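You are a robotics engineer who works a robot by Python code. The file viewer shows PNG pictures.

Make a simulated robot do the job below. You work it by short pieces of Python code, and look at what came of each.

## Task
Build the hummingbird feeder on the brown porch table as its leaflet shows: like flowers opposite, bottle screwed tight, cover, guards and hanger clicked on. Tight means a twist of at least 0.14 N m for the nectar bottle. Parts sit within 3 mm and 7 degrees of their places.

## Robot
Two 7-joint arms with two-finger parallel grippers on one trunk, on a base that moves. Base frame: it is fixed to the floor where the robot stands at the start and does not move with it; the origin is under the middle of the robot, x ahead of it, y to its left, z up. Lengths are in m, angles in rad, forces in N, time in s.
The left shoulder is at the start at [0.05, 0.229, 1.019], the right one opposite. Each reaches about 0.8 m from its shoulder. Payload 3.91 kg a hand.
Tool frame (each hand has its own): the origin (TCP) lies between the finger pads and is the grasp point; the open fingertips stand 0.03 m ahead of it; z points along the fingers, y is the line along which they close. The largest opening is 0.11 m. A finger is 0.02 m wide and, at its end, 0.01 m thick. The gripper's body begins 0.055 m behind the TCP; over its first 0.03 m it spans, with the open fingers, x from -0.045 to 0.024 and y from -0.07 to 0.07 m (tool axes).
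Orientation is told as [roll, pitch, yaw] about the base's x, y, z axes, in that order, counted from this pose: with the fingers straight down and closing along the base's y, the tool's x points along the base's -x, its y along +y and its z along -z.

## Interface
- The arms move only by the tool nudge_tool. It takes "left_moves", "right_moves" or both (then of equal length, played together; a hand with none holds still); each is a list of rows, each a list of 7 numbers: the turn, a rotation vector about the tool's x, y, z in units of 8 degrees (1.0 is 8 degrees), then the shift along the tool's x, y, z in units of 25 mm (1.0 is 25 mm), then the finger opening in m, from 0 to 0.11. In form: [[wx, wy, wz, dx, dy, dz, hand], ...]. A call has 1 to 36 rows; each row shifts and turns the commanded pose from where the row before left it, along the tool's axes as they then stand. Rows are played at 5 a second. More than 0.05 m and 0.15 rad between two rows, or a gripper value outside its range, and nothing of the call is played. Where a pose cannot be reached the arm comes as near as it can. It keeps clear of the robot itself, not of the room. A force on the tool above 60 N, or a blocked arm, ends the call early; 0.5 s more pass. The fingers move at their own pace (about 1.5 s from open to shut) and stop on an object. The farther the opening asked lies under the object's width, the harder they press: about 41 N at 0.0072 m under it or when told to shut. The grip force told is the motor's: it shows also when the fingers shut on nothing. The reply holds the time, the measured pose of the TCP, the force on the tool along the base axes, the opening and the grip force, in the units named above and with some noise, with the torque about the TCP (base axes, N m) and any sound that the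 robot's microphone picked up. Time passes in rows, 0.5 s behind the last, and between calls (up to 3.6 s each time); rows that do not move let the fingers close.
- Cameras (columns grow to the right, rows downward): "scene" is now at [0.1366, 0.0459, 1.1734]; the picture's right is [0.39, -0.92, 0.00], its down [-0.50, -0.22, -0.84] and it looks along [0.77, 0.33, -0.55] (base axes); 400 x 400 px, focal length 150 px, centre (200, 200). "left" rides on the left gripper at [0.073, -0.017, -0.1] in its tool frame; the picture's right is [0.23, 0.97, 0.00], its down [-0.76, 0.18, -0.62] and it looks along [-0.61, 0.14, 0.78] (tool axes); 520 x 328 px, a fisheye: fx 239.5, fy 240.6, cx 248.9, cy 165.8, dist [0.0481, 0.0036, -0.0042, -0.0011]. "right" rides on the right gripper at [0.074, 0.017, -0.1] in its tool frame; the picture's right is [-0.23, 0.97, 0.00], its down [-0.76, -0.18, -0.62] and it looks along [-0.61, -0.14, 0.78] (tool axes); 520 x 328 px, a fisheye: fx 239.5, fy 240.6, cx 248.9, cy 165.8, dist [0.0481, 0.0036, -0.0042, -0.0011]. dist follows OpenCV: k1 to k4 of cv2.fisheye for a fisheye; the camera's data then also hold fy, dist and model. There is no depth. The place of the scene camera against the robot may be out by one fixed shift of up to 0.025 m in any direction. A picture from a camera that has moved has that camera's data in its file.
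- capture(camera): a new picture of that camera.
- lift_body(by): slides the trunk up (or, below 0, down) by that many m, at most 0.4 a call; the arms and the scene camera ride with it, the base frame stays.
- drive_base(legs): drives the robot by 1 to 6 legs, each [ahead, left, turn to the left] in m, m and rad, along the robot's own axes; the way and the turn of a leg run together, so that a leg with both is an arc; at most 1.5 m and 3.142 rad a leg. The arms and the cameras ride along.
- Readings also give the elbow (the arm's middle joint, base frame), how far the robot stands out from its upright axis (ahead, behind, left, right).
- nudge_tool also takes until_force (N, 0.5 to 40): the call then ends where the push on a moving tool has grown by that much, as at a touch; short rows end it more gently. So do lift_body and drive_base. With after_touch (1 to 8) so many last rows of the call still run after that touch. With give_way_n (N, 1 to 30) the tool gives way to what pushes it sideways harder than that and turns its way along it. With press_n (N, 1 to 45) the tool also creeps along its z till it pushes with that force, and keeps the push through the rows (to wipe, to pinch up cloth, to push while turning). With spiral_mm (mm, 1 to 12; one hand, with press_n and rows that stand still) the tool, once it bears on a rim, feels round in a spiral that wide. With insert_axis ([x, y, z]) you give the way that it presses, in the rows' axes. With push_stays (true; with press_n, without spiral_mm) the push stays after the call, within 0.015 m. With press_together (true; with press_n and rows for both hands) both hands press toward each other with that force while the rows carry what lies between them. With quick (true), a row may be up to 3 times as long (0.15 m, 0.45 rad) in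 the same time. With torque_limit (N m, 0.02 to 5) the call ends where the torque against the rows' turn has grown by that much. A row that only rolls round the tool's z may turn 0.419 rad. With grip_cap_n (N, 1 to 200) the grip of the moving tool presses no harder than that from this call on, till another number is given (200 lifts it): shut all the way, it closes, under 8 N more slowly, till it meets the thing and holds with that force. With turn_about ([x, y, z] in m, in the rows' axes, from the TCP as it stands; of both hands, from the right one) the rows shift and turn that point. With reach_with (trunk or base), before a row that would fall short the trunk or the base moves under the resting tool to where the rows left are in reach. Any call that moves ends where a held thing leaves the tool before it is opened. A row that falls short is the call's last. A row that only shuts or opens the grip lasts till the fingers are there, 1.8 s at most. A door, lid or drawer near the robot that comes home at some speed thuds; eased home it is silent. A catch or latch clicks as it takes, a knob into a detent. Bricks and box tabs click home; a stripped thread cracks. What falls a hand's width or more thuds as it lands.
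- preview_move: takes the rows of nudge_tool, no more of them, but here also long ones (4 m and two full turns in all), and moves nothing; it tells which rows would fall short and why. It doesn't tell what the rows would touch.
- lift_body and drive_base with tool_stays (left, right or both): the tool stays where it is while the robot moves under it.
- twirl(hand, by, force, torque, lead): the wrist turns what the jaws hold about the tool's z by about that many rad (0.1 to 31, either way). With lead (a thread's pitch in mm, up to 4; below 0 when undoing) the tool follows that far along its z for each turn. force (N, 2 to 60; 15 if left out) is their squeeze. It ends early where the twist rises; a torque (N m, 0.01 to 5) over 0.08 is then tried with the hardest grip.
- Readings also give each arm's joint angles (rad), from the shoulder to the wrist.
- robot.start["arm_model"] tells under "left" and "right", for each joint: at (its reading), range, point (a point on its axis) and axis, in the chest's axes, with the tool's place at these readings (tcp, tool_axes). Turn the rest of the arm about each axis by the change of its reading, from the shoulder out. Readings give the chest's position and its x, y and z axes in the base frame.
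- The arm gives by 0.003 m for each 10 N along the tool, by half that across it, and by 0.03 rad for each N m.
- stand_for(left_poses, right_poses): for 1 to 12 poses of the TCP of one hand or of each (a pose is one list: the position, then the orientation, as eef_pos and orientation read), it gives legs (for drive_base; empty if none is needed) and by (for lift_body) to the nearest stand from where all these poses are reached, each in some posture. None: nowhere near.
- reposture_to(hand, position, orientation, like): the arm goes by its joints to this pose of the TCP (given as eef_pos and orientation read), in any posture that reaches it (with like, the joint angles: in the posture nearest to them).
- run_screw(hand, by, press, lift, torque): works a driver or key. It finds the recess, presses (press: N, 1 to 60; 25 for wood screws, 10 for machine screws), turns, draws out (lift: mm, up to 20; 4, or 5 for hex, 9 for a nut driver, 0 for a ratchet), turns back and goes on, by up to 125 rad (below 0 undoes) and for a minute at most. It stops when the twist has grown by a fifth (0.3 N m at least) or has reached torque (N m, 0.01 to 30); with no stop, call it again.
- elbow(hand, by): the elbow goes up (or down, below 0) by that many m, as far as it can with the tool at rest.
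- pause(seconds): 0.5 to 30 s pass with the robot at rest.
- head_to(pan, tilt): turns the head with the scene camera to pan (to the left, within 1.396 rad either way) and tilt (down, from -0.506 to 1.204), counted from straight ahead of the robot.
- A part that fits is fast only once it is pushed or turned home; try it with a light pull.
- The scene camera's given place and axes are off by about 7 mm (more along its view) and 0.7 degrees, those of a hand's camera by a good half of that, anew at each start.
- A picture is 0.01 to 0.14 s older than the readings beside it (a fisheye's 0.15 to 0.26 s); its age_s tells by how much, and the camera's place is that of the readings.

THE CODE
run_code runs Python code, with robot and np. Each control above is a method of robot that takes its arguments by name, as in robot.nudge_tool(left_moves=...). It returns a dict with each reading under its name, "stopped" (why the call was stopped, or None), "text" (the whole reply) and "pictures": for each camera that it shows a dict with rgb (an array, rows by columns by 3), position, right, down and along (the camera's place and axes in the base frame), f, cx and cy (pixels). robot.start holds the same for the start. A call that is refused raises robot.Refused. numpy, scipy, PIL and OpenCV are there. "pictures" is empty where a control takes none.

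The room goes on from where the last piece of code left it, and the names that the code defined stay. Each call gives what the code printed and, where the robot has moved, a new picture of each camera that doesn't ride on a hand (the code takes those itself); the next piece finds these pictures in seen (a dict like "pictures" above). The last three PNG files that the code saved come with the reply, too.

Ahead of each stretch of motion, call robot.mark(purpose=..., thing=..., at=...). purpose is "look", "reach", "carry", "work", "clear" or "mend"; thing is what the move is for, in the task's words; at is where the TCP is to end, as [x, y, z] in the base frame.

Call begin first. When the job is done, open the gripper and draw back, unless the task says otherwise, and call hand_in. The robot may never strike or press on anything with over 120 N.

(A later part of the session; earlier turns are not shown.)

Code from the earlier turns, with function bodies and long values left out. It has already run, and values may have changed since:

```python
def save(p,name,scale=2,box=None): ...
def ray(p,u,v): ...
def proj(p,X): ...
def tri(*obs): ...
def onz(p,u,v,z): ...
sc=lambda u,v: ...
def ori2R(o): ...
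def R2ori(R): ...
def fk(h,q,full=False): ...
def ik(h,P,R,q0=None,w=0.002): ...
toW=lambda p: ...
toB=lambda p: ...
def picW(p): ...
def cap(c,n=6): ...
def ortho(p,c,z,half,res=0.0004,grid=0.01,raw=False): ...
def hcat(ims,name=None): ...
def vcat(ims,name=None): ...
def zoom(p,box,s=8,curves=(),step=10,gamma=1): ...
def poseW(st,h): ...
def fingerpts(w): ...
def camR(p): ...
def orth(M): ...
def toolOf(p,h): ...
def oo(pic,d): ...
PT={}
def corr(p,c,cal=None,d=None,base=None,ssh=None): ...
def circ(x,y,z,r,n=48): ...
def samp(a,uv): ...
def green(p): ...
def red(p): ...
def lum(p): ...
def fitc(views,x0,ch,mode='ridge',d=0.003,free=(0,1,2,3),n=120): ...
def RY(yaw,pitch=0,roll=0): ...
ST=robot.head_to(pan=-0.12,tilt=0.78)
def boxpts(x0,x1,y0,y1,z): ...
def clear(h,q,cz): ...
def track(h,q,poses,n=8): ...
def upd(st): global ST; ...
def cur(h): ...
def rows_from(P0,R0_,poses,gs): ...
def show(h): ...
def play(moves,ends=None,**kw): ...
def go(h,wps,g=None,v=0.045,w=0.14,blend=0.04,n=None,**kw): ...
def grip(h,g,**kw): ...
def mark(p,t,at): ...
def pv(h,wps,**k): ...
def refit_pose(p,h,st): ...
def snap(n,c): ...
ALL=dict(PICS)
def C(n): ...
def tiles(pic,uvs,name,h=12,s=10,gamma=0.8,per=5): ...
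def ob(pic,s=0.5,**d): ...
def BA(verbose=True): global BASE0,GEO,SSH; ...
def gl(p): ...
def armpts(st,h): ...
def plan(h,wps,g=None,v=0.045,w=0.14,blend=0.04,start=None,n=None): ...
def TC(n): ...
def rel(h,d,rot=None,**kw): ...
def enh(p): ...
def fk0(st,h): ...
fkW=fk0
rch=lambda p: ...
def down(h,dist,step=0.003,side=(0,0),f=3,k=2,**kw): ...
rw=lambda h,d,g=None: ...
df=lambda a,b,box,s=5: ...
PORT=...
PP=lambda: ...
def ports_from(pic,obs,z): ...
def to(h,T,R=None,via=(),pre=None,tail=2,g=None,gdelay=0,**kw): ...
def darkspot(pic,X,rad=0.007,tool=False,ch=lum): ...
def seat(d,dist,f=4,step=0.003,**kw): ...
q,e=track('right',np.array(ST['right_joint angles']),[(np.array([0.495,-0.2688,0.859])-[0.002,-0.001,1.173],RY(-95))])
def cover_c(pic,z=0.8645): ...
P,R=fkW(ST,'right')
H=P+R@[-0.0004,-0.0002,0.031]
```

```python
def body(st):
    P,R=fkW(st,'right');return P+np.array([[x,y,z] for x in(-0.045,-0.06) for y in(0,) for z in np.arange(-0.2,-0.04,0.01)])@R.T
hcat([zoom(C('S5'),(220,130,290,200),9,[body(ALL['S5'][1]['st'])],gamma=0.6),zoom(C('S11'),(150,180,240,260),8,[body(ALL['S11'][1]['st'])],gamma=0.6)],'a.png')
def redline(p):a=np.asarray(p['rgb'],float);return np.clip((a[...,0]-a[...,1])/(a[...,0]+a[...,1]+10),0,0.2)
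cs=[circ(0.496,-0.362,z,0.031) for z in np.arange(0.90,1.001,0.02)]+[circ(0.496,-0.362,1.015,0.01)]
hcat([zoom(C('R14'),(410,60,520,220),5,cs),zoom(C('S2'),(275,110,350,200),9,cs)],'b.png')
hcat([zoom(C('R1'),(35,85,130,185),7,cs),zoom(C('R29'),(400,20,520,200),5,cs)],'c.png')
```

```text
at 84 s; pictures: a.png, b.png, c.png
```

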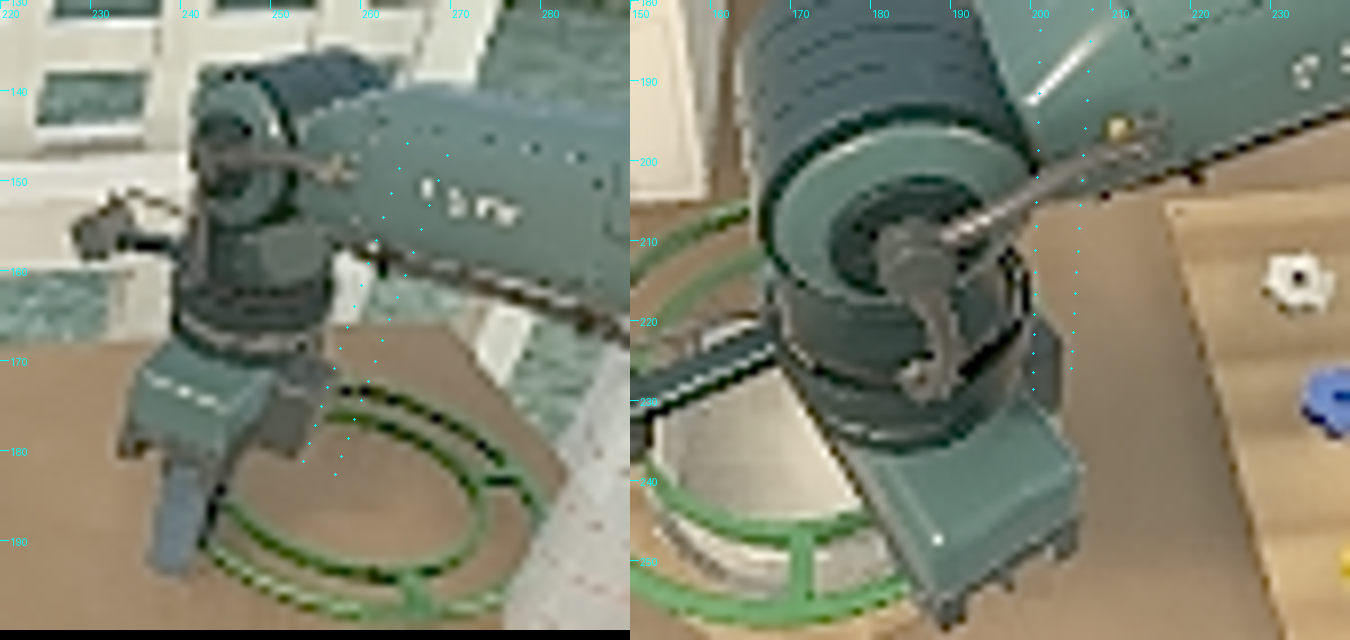

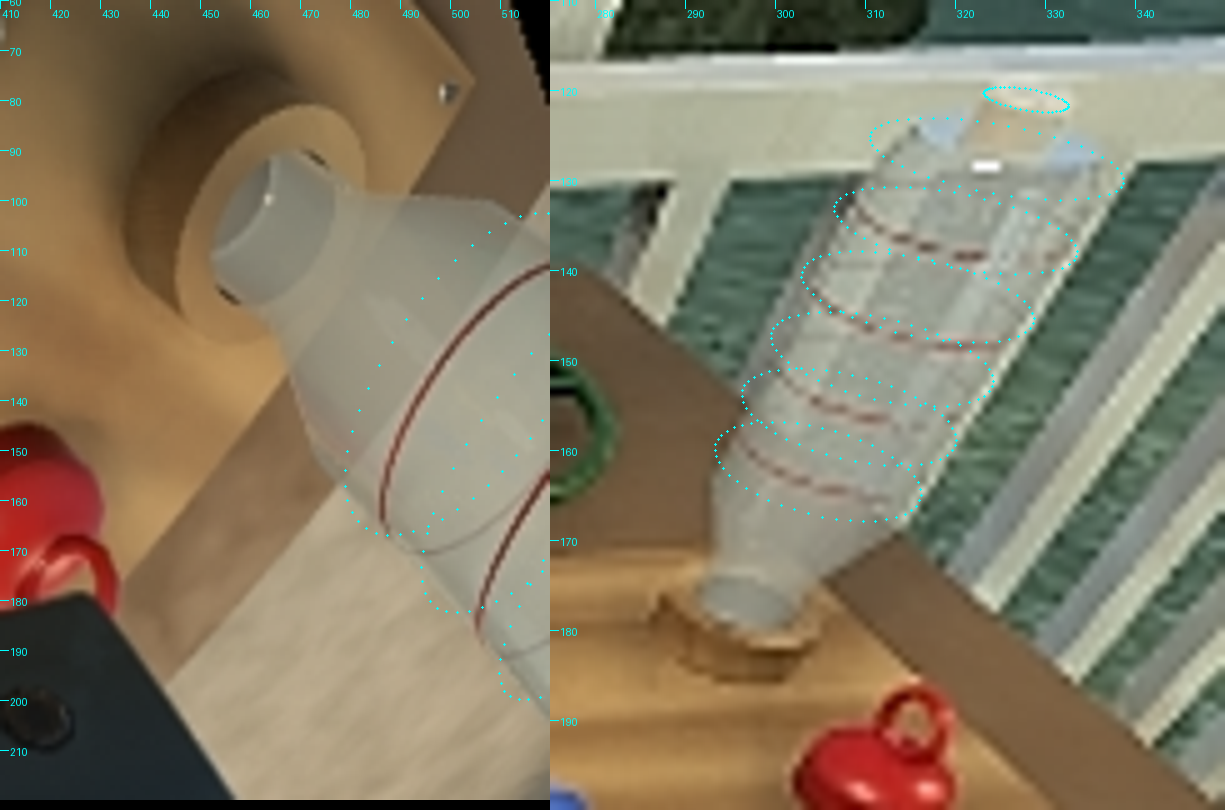

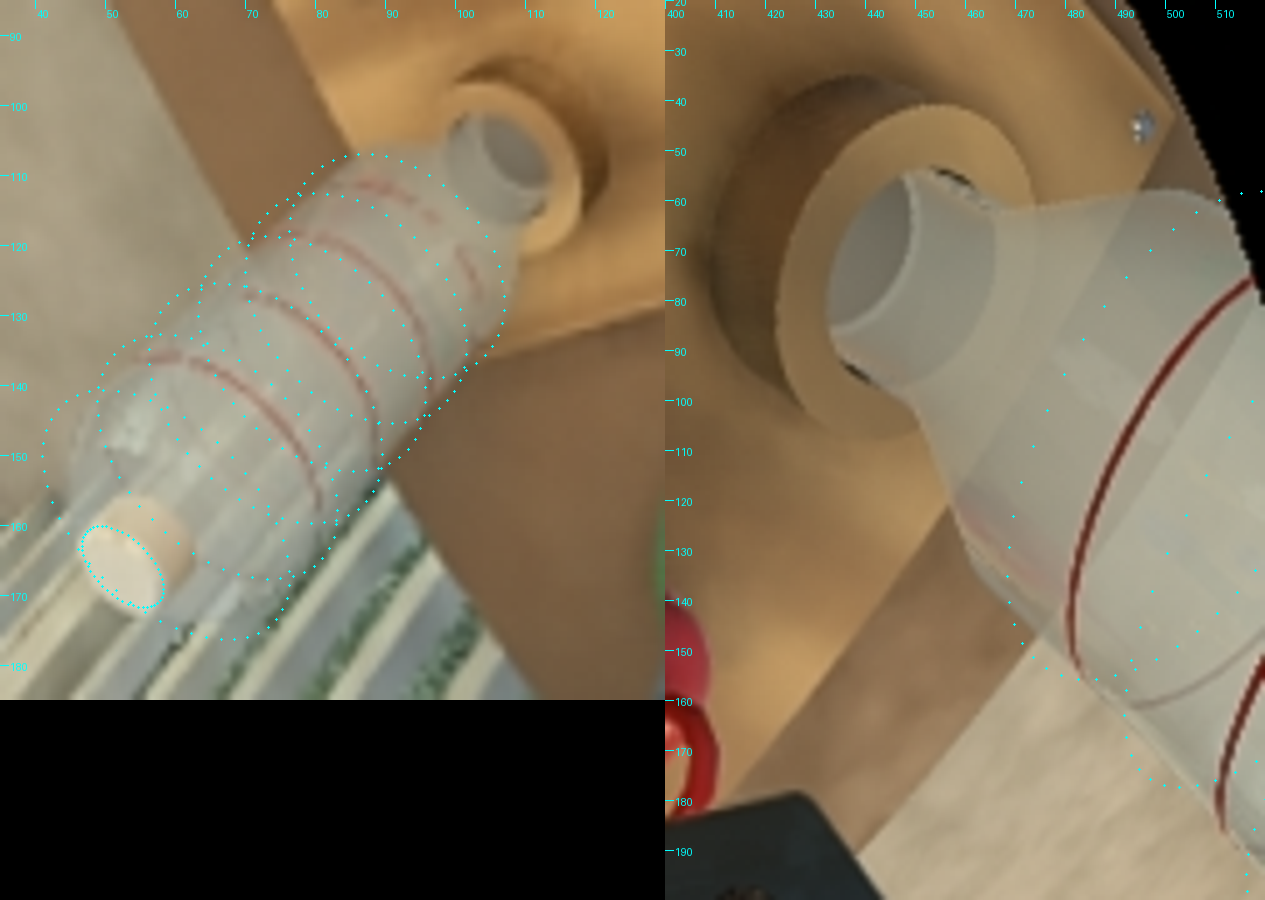

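```python
P=fkW(ST,'right')[0];T=np.r_[PT['w2'][:2]+[0,0.002],0.885]
mark('reach','white flower',[*PT['w2'][:2],0.859])
to('right',T,RY(-94),via=[P+[0,0,0.045],T+[0,0.015,0.05]],pre=0.041,g=0.042,blend=0.03)
snap('R36','right');snap('S36','scene')
F=darkspot('R36',PT['w2'],0.0045);print(F)
hcat([ortho(C('R36'),F,0.836,0.03,0.0001,0.01),zoom(C('S36'),(215,130,315,240),7,step=50)],'a.png')
```

```text
right t 87.5 stop: None 
 pos [ 0.4928 -0.2659  0.8881] fk [ 0.4929 -0.2668  0.8862] ori [ -0.2  -0.1 -94.2] F [ 0.3  0.2 -0.2] T [0.01 0.01 0.01] w 0.0407 0.0 
 q [1.503, 0.853, -1.766, 1.602, -1.623, 1.33, -0.74] elbow [ 0.269 -0.45   1.151] trunk [-0.39, 0.113]
 >> right joints allow a turn about the tool's z of: [3.665, -2.269]
[ 0.495082   -0.26842401  0.83623767]
at 87 s; pictures: scene, a.png
```

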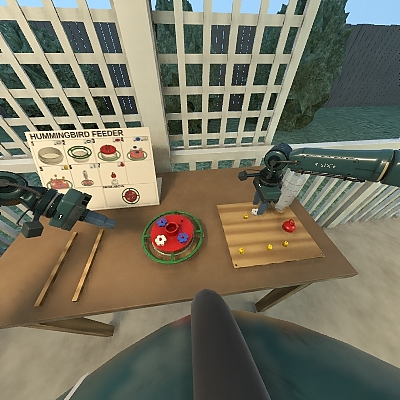

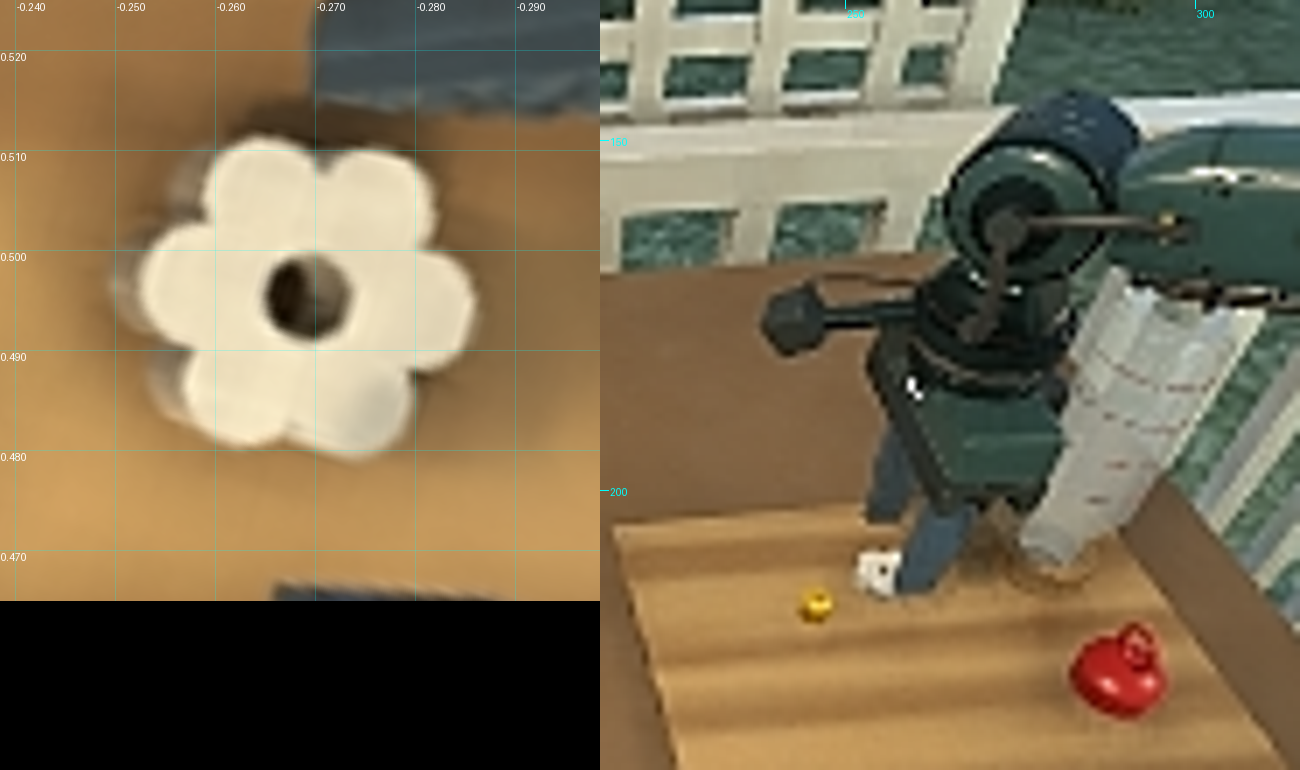

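```python
to('right',[0.495,-0.2687,0.859],RY(-95),v=0.02,tail=0)
play({'right':[[0,0,0,0,0,0,0.0]]})
assert 0.028<ST['right_gripper_width']<0.034
P=fkW(ST,'right')[0];ZG=P[2];T=np.r_[PORT[315][:2],0.919]
mark('carry','white flower',[*T[:2],0.897])
to('right',T,RY(-30),via=[P+[0,0.005,0.075],T+[0,0,0.03]],blend=0.03)
snap('R37','right')
zoom(C('R37'),(100,0,400,200),4,[PP(),circ(0.426,0.0571,0.8645,0.0685)],step=10).save('a.png')
hcat([ortho(C('R37'),(0.43,0.06),0.8825,0.065,0.00015,0.01),ortho(TC('R37'),(0,0),ZG-0.836,0.025,0.0001,0.01)],'c.png');print(cover_c('R37'))
```

```text
right t 88.6 stop: None 
 pos [ 0.4968 -0.2668  0.8589] fk [ 0.4959 -0.2662  0.8583] ori [  0.2  -0.1 -94.7] F [ 0.8  1.  -0.4] T [ 0.02 -0.01  0.02] w 0.0407 0.0 
 q [1.45, 0.831, -1.778, 1.564, -1.658, 1.272, -0.737] elbow [ 0.272 -0.444  1.14 ] trunk [-0.39, 0.113]
 >> right joints allow a turn about the tool's z of: [3.665, -2.269]
right t 89.4 stop: None 
 pos [ 0.4963 -0.2672  0.859 ] fk [ 0.4956 -0.2674  0.8584] ori [  0.3   0.  -95.2] F [-0.3 -0.6 -0.1] T [-0.05 -0.02  0.01] w 0.0316 40.7 
 q [1.45, 0.834, -1.778, 1.566, -1.66, 1.272, -0.728] elbow [ 0.272 -0.444  1.14 ] trunk [-0.39, 0.113]
 >> right joints allow a turn about the tool's z of: [3.665, -2.269]
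right t 93.0 stop: None 
 pos [0.4595 0.0227 0.9205] fk [0.4597 0.0228 0.9193] ori [  0.1   0.3 -30. ] F [-0.6 -0.3  0. ] T [ 0.01 -0.04  0.01] w 0.0316 40.9 
 q [1.522, 0.152, -1.696, 1.443, -1.597, 1.428, -1.325] elbow [ 0.36  -0.258  1.15 ] trunk [-0.39, 0.113]
 >> right joints allow a turn about the tool's z of: [4.363, -1.571]
[0.4266 0.0571 0.8865 0.0162]
at 93 s; pictures: scene, a.png, c.png
```

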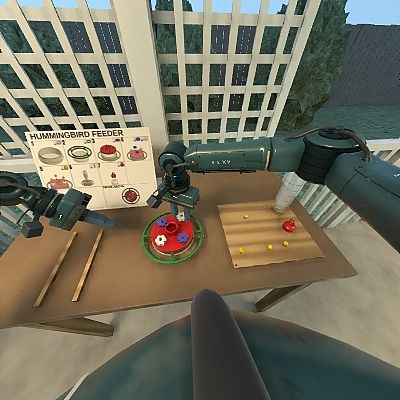

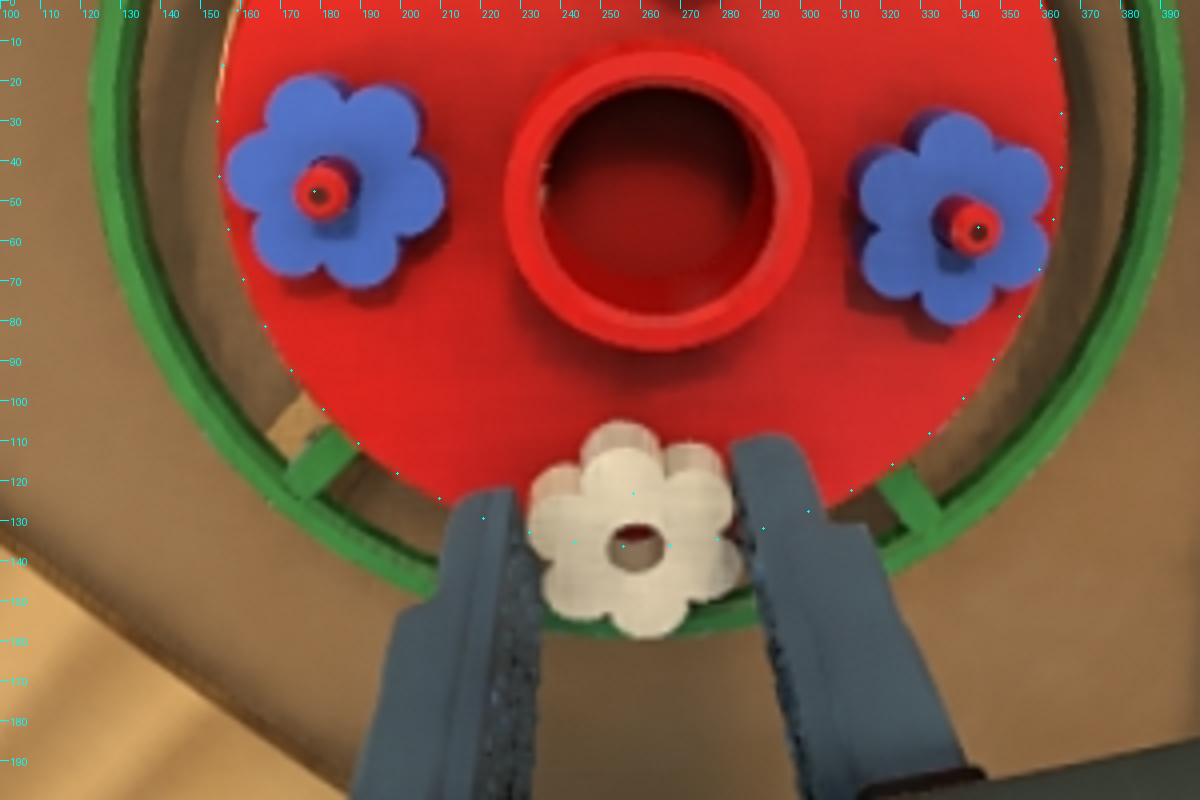

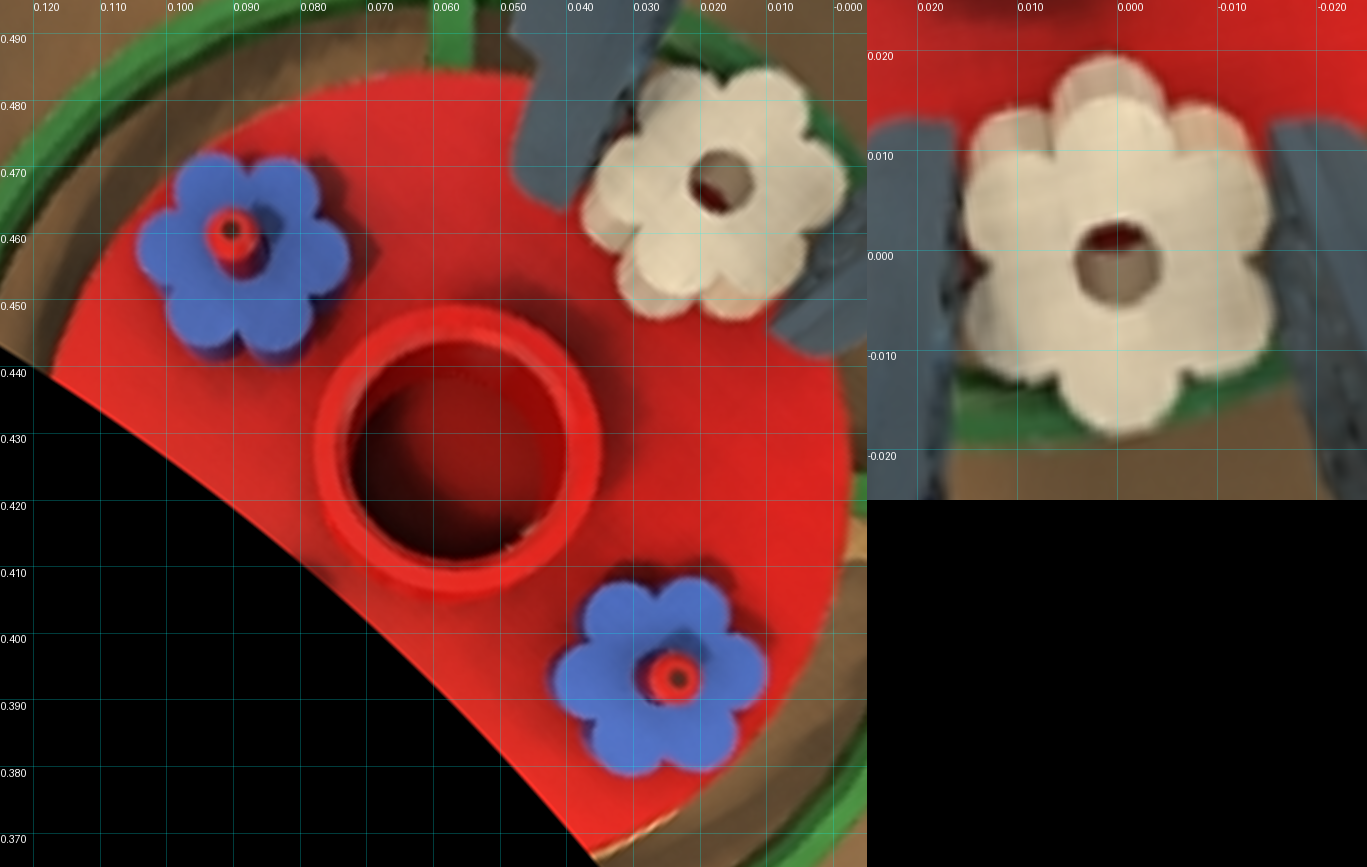

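```python
seat([-0.0004,0.0008],0.028,f=6)
snap('R38','right')
zoom(C('R38'),(100,0,400,200),3,[PP()],step=50).save('a.png')
vcat([tiles('R29',[(252,10),(132,166),(241,192),(305,200)],None),tiles('R32',[(254,174),(81,148),(136,221)],None),tiles('R1',[(168,76),(123,7+6),(96,24)],None),tiles('R26',[(388,183)],None)],'b.png')
```

```text
right t 95.7 stop: stopped in row 11 (right hand): the force on the tool changed by as much as was asked; the commanded pose now lies on the row's line, as far along as the tool got 
 pos [0.4593 0.0249 0.8977] fk [0.4594 0.0232 0.8969] ori [  0.1   0.3 -30. ] F [-0.3 -0.3 -0.1] T [-0.02 -0.01 -0.01] w 0.0316 41.2 
 q [1.503, 0.14, -1.742, 1.424, -1.607, 1.379, -1.328] elbow [ 0.361 -0.255  1.146] trunk [-0.389, 0.114]
 >> right joints allow a turn about the tool's z of: [4.363, -1.571]
 >> stopped in row 11 (right hand): the force on the tool changed by as much as was asked; the commanded pose now lies on the row's line, as far along as the tool got
at 96 s; pictures: scene, a.png, b.png
```

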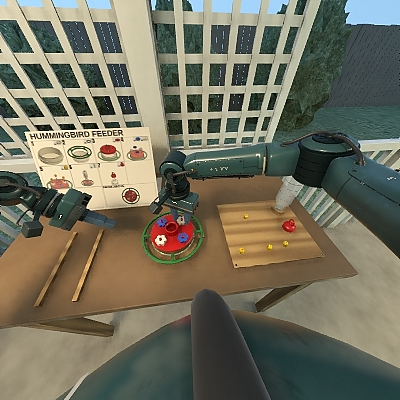

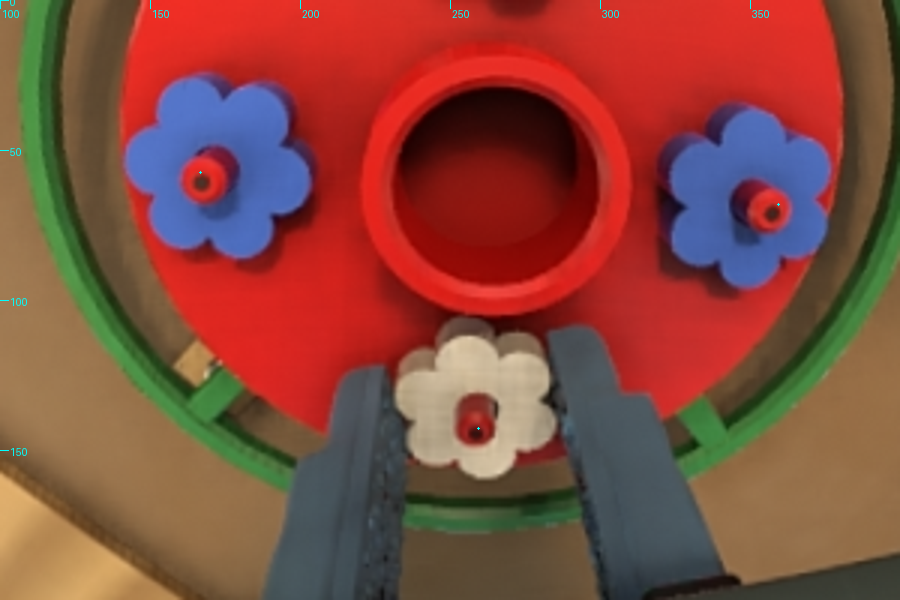

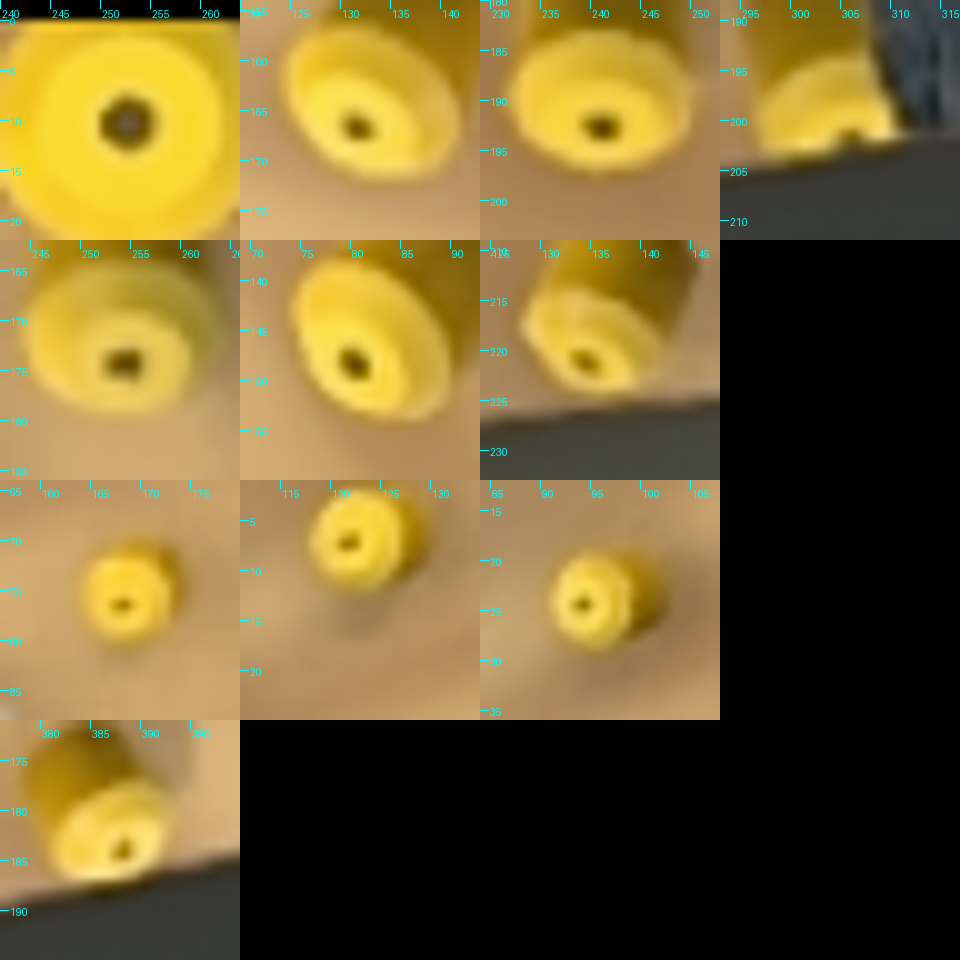

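```python
GD={}
for n,o in dict(g4=[('R29',252.8,10.3),('R32',254.3,174.2),('R1',168.2,76.3),('R14',339.6,57.1)],g1=[('R29',131.7,166.7),('R32',80.5,148.3)],g2=[('R29',241.2,192.8),('R32',134.5,221.1),('R1',121.8,7.2),('R14',303.5,193.3)],g3=[('R29',306,201.5),('R1',94.3,24.3)]).items():
    X,e=tri(*[(C(a),u,v) for a,u,v in o]);GD[n]=X;print(n,X,e)
pp=ports_from('R38',{225:(167.2,60.5),45:(357.5,71),315:(258.5,143.6)},0.8825)
P=fkW(ST,'right')[0];T=np.r_[GD['g1'][:2],0.888]
mark('reach','bee guard',[*T[:2],0.861])
to('right',T,RY(-45),via=[P+[0,0,0.045],T+[0,0,0.045]],pre=0.041,g=0.028,gdelay=4,blend=0.03)
snap('R39','right')
F=darkspot('R39',GD['g1'],0.0015);print(F)
hcat([ortho(C('R39'),F,F[2],0.02,0.0001,0.01),zoom(C('R39'),(200,70,320,170),7,[circ(*F,0.005,12),circ(F[0],F[1],0.8275,0.007,12)],step=10)],'a.png')
```

```text
g4 [ 0.477  -0.2208  0.8422] [0.0008, 0.0011, 0.0005, 0.0004]
g1 [ 0.345  -0.1609  0.8426] [0.0007, 0.0007]
g2 [ 0.3448 -0.2533  0.8424] [0.0008, 0.0009, 0.0001, 0.001]
g3 [ 0.3496 -0.3115  0.8422] [0.0002, 0.0002]
z 0.8825 centre [0.4267 0.0558] r 0.0471 yaw -0.2
right t 98.6 stop: None 
 pos [ 0.3435 -0.1599  0.889 ] fk [ 0.343  -0.1601  0.8879] ori [  0.1   0.1 -44.9] F [-0.3  0.6  0. ] T [0.05 0.02 0.01] w 0.0276 0.0 
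 q [1.511, 0.819, -1.847, 2.194, -1.792, 1.335, -0.955] elbow [ 0.277 -0.444  1.15 ] trunk [-0.389, 0.114]
 >> right joints allow a turn about the tool's z of: [4.014, -2.094]
[ 0.3438 -0.1603  0.8426]
at 99 s; pictures: scene, a.png
```

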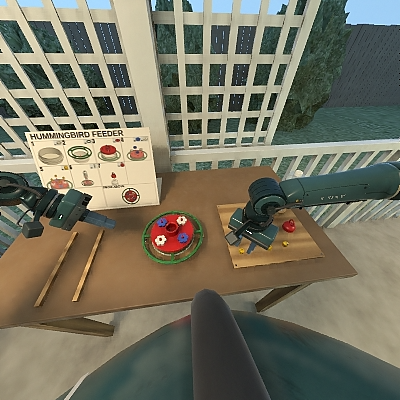

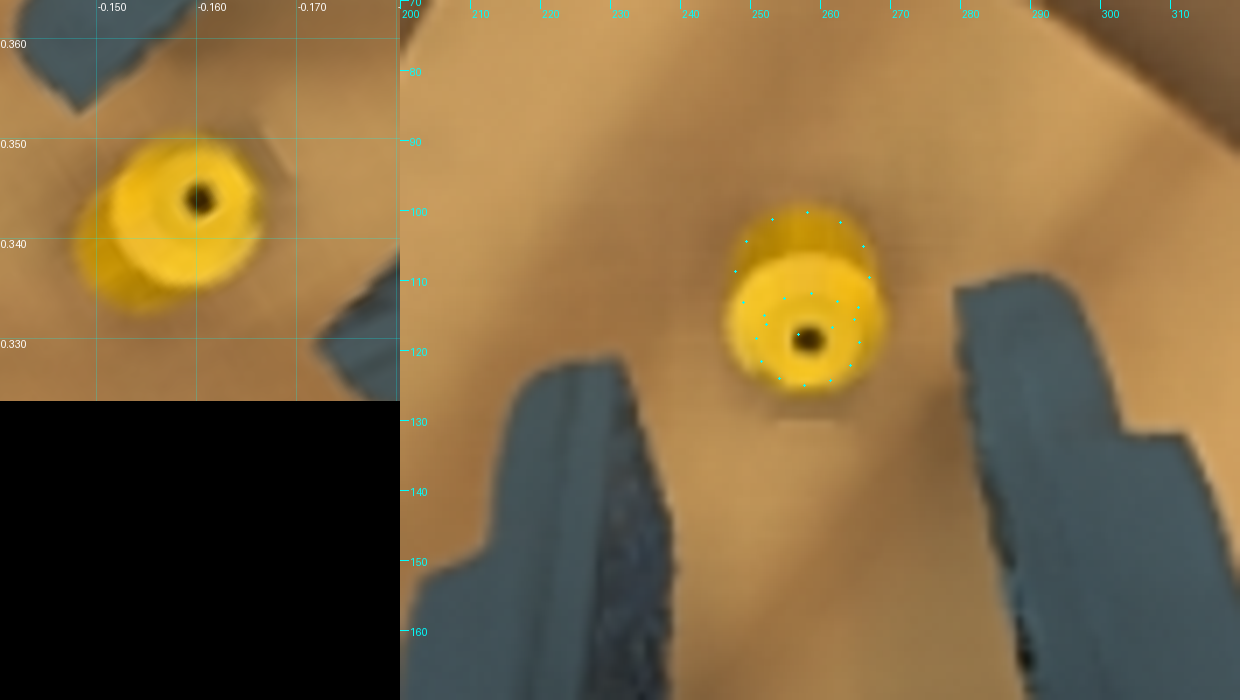

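```python
def guard_pick(F,port,yaw,name):
    global ZG,GT,PX
    to('right',[F[0],F[1],0.8595],v=0.02,tail=0)
    play({'right':[[0,0,0,0,0,0,0.0]]})
    assert 0.011<ST['right_gripper_width']<0.018
    P=fkW(ST,'right')[0];ZG=P[2];T=np.r_[PORT[port][:2],0.937]
    mark('carry','bee guard',[*T[:2],0.906])
    to('right',T,RY(yaw),via=[P+[0,0,0.075],T+[0,0,0.018]],blend=0.03)
    guard_look(port,name)
def guard_look(port,name):
    global GT,PX,DD
    snap(name,'right')
    GT=darkspot(name,[0,0,ZG-0.8425],0.0015,tool=True);PX=darkspot(name,PORT[port],0.0015,ch=rch)
    P,R=fkW(ST,'right');H=P+R@[GT[0],GT[1],GT[2]+0.015];DD=(PX-H)[:2];print('in hand',GT,'port',PX,'H',H,'d',DD)
    hcat([zoom(C(name),(200,70,320,170),7,[PX,P+R@GT,circ(*H,0.0075,16)],step=10),zoom(C(name),(100,0,400,230),2,[PP()],step=50)],'a.png')
guard_pick(F,315,-45,'R40')
```

```text
right t 99.9 stop: None 
 pos [ 0.3443 -0.1603  0.8599] fk [ 0.3454 -0.1607  0.8603] ori [  0.1   0.1 -44.9] F [-0.5 -0.3 -0.7] T [-0.01  0.   -0.02] w 0.0276 0.0 
 q [1.454, 0.803, -1.878, 2.152, -1.861, 1.292, -0.96] elbow [ 0.277 -0.44   1.137] trunk [-0.389, 0.114]
 >> right joints allow a turn about the tool's z of: [4.014, -2.094]
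right t 100.7 stop: None 
 pos [ 0.3443 -0.1602  0.86  ] fk [ 0.3453 -0.1608  0.8609] ori [  0.1   0.2 -44.9] F [0.5 0.1 1. ] T [-0.02  0.01  0.01] w 0.0143 41.0 
 q [1.454, 0.805, -1.876, 2.154, -1.861, 1.292, -0.96] elbow [ 0.28  -0.44   1.138] trunk [-0.389, 0.114]
 >> right joints allow a turn about the tool's z of: [4.014, -2.094]
right t 103.2 stop: None 
 pos [0.4614 0.0224 0.9351] fk [0.4616 0.0232 0.9338] ori [ -0.2  -0.4 -45.3] F [ 0.2 -0.6  1.1] T [-0.   -0.01  0.  ] w 0.0142 40.9 
 q [1.569, 0.145, -1.702, 1.445, -1.56, 1.449, -1.052] elbow [ 0.362 -0.255  1.167] trunk [-0.389, 0.114]
 >> right joints allow a turn about the tool's z of: [4.014, -1.92]
in hand [4.00000000e-04 9.71445147e-17 1.84473474e-02] port [0.46056226 0.0229614  0.8825    ] H [0.461357   0.0231535  0.90039601] d [-0.00079474 -0.00019211]
at 103 s; pictures: scene, a.png
```

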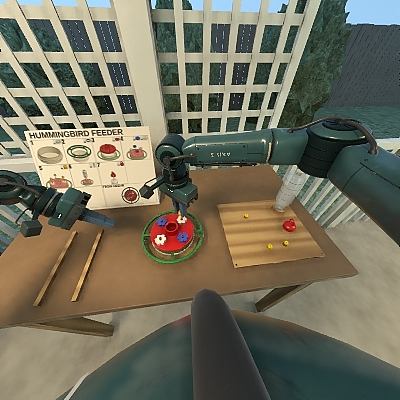

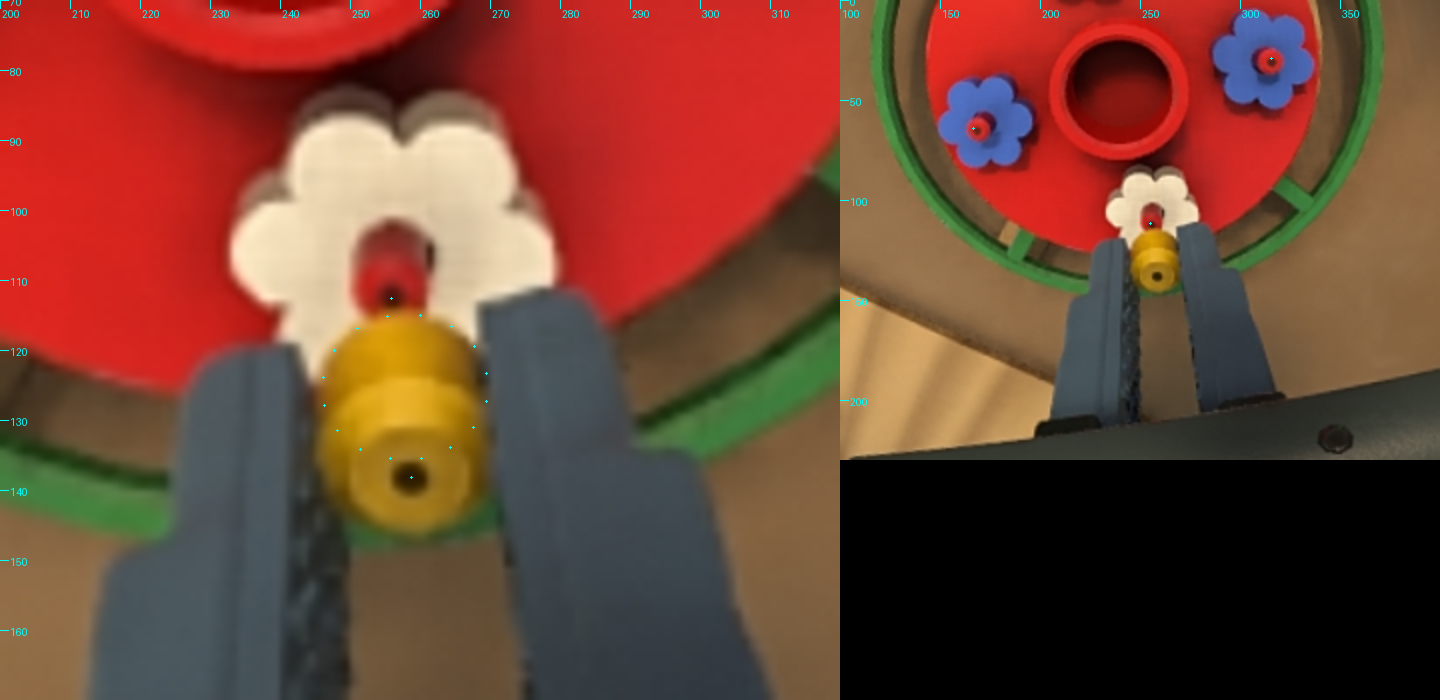

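```python
seat(DD*0.7,0.033,f=6)
def after(name):
    snap(name,'right');snap('L'+name[1:],'left')
    P,R=fkW(ST,'right');print('bottom',P+R@[GT[0],GT[1],GT[2]+0.015],'in hand',darkspot(name,GT,0.0015,tool=True))
    hcat([zoom(C(name),(200,70,320,170),7,[PP()],step=10),zoom(C('L'+name[1:]),(140,0,250,120),6,step=50)],'a.png')
after('R41')
```

```text
right t 106.2 stop: stopped in row 13 (right hand): the force on the tool changed by as much as was asked; the commanded pose now lies on the row's line, as far along as the tool got 
 pos [0.4603 0.0224 0.9082] fk [0.4606 0.0232 0.9077] ori [  0.   -0.5 -45.3] F [ 1.  -0.1  0.2] T [ 0.04  0.05 -0.01] w 0.0142 41.0 
 q [1.527, 0.143, -1.731, 1.44, -1.6, 1.403, -1.049] elbow [ 0.361 -0.256  1.152] trunk [-0.387, 0.116]
 >> right joints allow a turn about the tool's z of: [4.014, -1.92]
 >> heard: snap
 >> stopped in row 13 (right hand): the force on the tool changed by as much as was asked; the commanded pose now lies on the row's line, as far along as the tool got
bottom [0.46056297 0.02329426 0.87425725] in hand [4.00000000e-04 1.94289029e-16 1.84473474e-02]
at 106 s; pictures: scene, a.png
```

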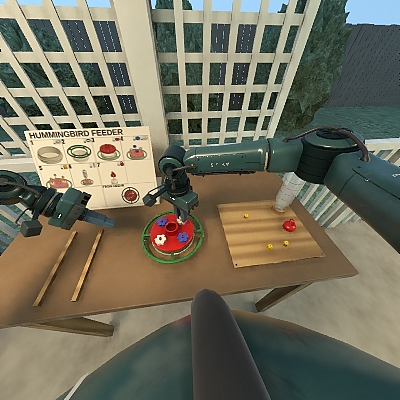

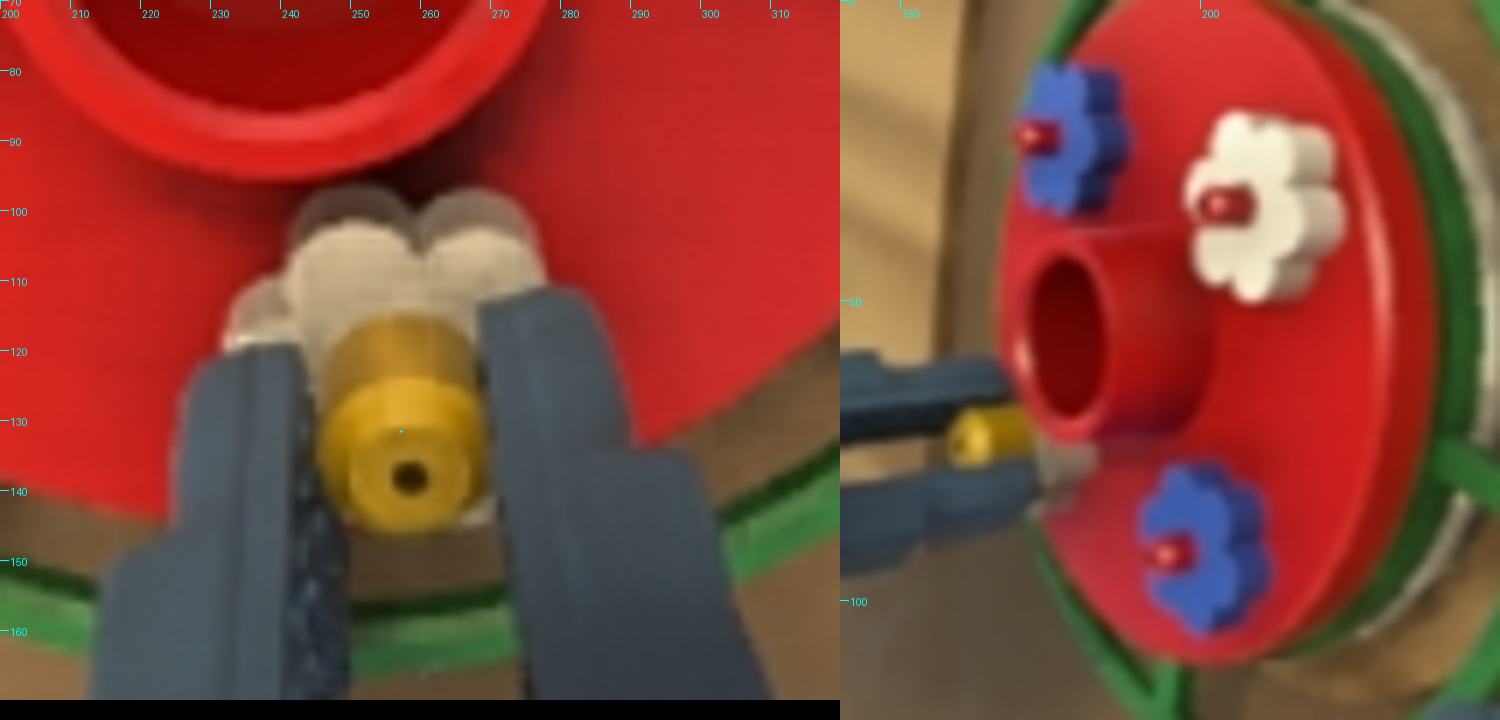

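```python
def pull(name,ref):
    mark('work','bee guard',fkW(ST,'right')[0])
    play({'right':[rw('right',[0,0,0.0015])]*2+[rw('right',[0,0,0])]*2})
    after(name)
    hcat([df(ref,name,(150,0,350,160),4),df('L'+ref[1:],'L'+name[1:],(140,0,290,140),4)],'b.png')
pull('R42','R41')
```

```text
right t 107.4 stop: None 
 pos [0.4608 0.0223 0.911 ] fk [0.4612 0.0216 0.9102] ori [ -0.3  -0.3 -45.4] F [ 0.4 -1.1 -1.8] T [-0.08 -0.06  0.01] w 0.0143 41.7 
 q [1.531, 0.145, -1.728, 1.438, -1.592, 1.412, -1.052] elbow [ 0.361 -0.255  1.15 ] trunk [-0.387, 0.116]
 >> right joints allow a turn about the tool's z of: [4.014, -1.92]
bottom [0.46097335 0.02161308 0.87674832] in hand [4.00000000e-04 1.94289029e-16 1.84473474e-02]
at 107 s; pictures: scene, a.png, b.png
```

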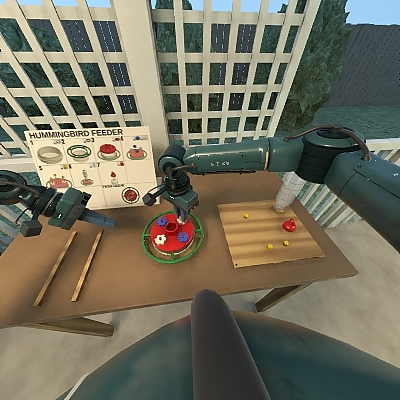

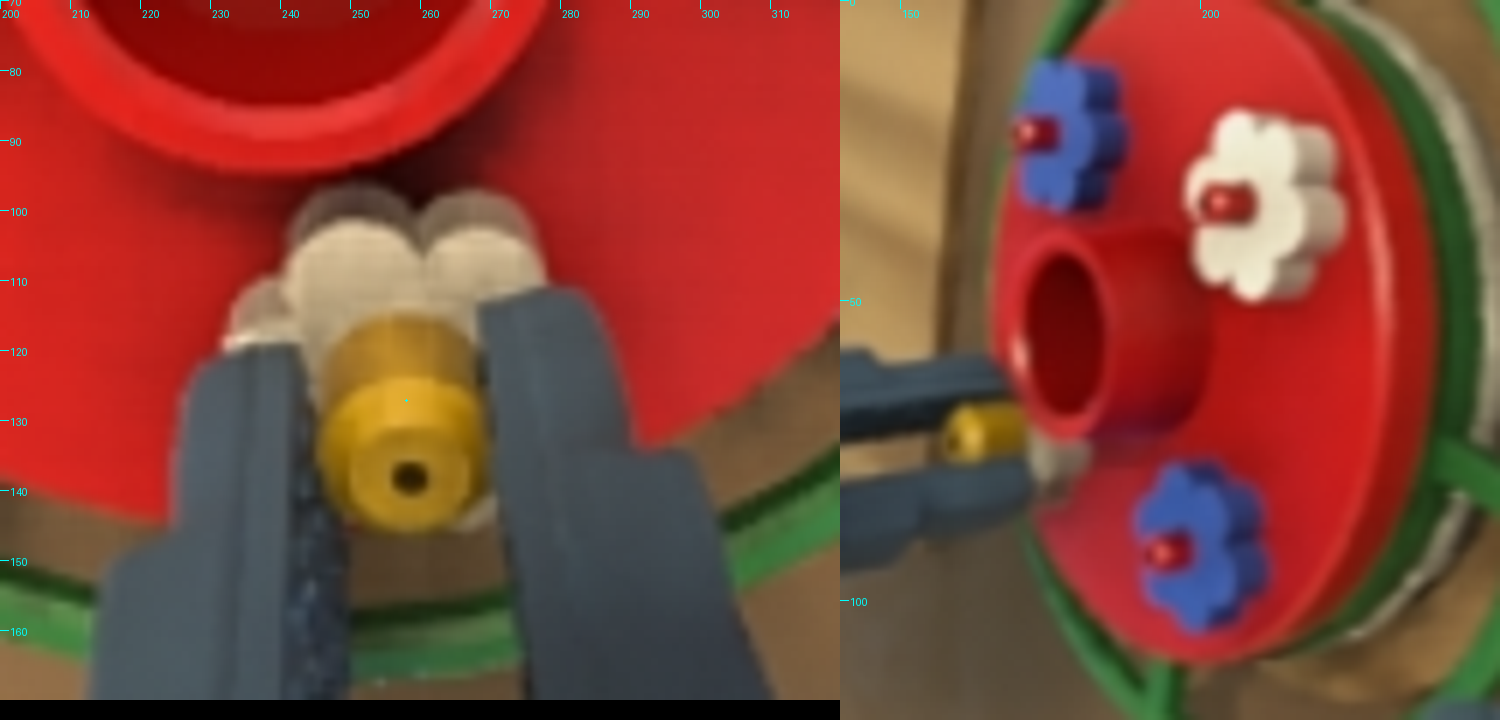

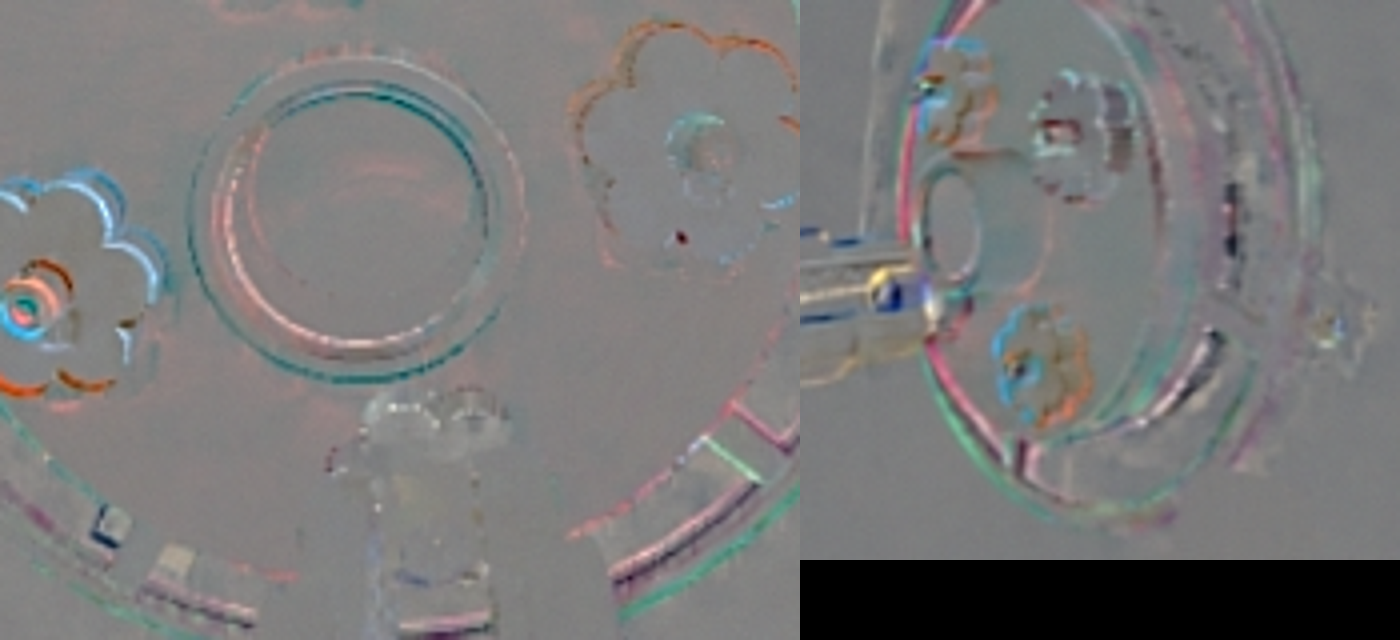

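```python
def guard_reach(g,yaw,name):
    global F
    P,R=fkW(ST,'right');T=np.r_[GD[g][:2],0.888]
    mark('reach','bee guard',[*T[:2],0.86])
    P1=P-[0,0,0.003]
    r,e=plan('right',[(P1+[0,0,0.04],R),(T+[0,0,0.05],RY(yaw)),(T,RY(yaw))],g=0.028,blend=0.025,start=(P1,R))
    play({'right':[rw('right',[0,0,-0.0015])]*2+[rw('right',[0,0,0],0.024)]+[x[:6]+[0.024] for x in r[:3]]+r[3:]+[[0,0,0,0,0,0,0.028]]*2})
    snap(name,'right');F=darkspot(name,GD[g],0.0015);print(F)
    zoom(C(name),(200,70,320,170),5,[circ(*F,0.005,12),circ(F[0],F[1],0.8275,0.007,12)],step=10).save('b.png')
guard_reach('g2',-45,'R43')
```

```text
right t 111.2 stop: None 
 pos [ 0.3448 -0.2518  0.8875] fk [ 0.3444 -0.2521  0.8872] ori [  0.2   0.1 -44.7] F [-0.5 -0.4  0.1] T [0.01 0.02 0.01] w 0.0285 0.1 
 q [1.517, 1.14, -1.845, 2.225, -1.791, 1.328, -1.246] elbow [ 0.199 -0.505  1.156] trunk [-0.387, 0.116]
 >> right joints allow a turn about the tool's z of: [4.189, -1.745]
[ 0.345  -0.2537  0.8424]
at 111 s; pictures: scene, b.png
```

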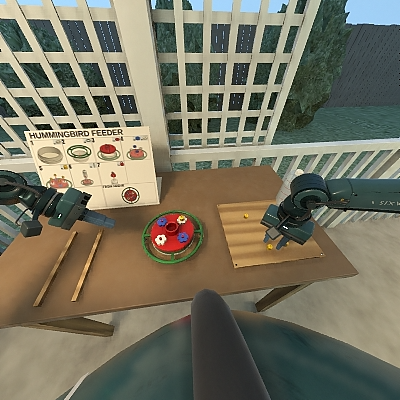

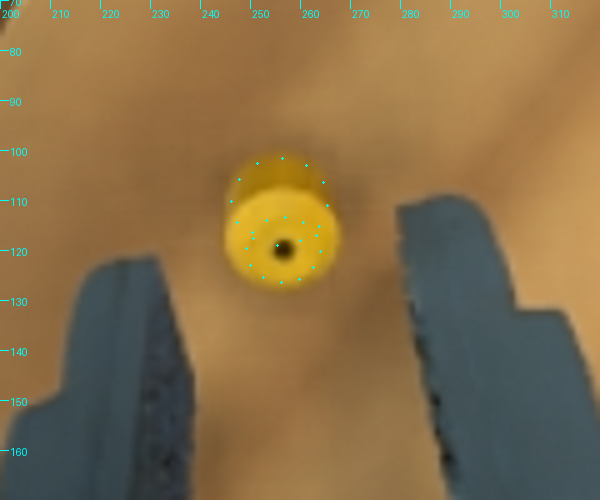

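```python
guard_pick(F,135,-45,'R44')
```

```text
right t 112.4 stop: None 
 pos [ 0.3446 -0.254   0.8597] fk [ 0.3452 -0.2538  0.8589] ori [  0.1   0.1 -44.7] F [ 0.4 -0.1 -0.5] T [ 0.01 -0.    0.01] w 0.0285 0.1 
 q [1.452, 1.121, -1.871, 2.185, -1.857, 1.271, -1.246] elbow [ 0.205 -0.502  1.145] trunk [-0.387, 0.116]
 >> right joints allow a turn about the tool's z of: [4.189, -1.745]
right t 113.2 stop: None 
 pos [ 0.3446 -0.254   0.8596] fk [ 0.3453 -0.2531  0.8589] ori [  0.1   0.1 -44.7] F [ 0.7 -0.2  1. ] T [ 0.04  0.02 -0.02] w 0.0142 40.6 
 q [1.452, 1.119, -1.871, 2.185, -1.857, 1.271, -1.244] elbow [ 0.205 -0.502  1.145] trunk [-0.387, 0.116]
 >> right joints allow a turn about the tool's z of: [4.189, -1.745]
right t 116.3 stop: None 
 pos [0.3916 0.0897 0.9383] fk [0.3932 0.0905 0.9399] ori [  0.2   0.1 -44.7] F [-0.   0.3 -0.7] T [ 0.04 -0.    0.01] w 0.0142 41.0 
 q [1.578, -0.01, -1.682, 1.529, -1.562, 1.457, -0.822] elbow [ 0.361 -0.207  1.163] trunk [-0.387, 0.116]
 >> right joints allow a turn about the tool's z of: [3.84, -2.094]
in hand [6.00000000e-04 9.71445147e-17 1.63550034e-02] port [0.39469181 0.08964783 0.8825    ] H [0.39283919 0.09100162 0.90849867] d [ 0.00185261 -0.00135379]
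at 116 s; pictures: scene, a.png
```

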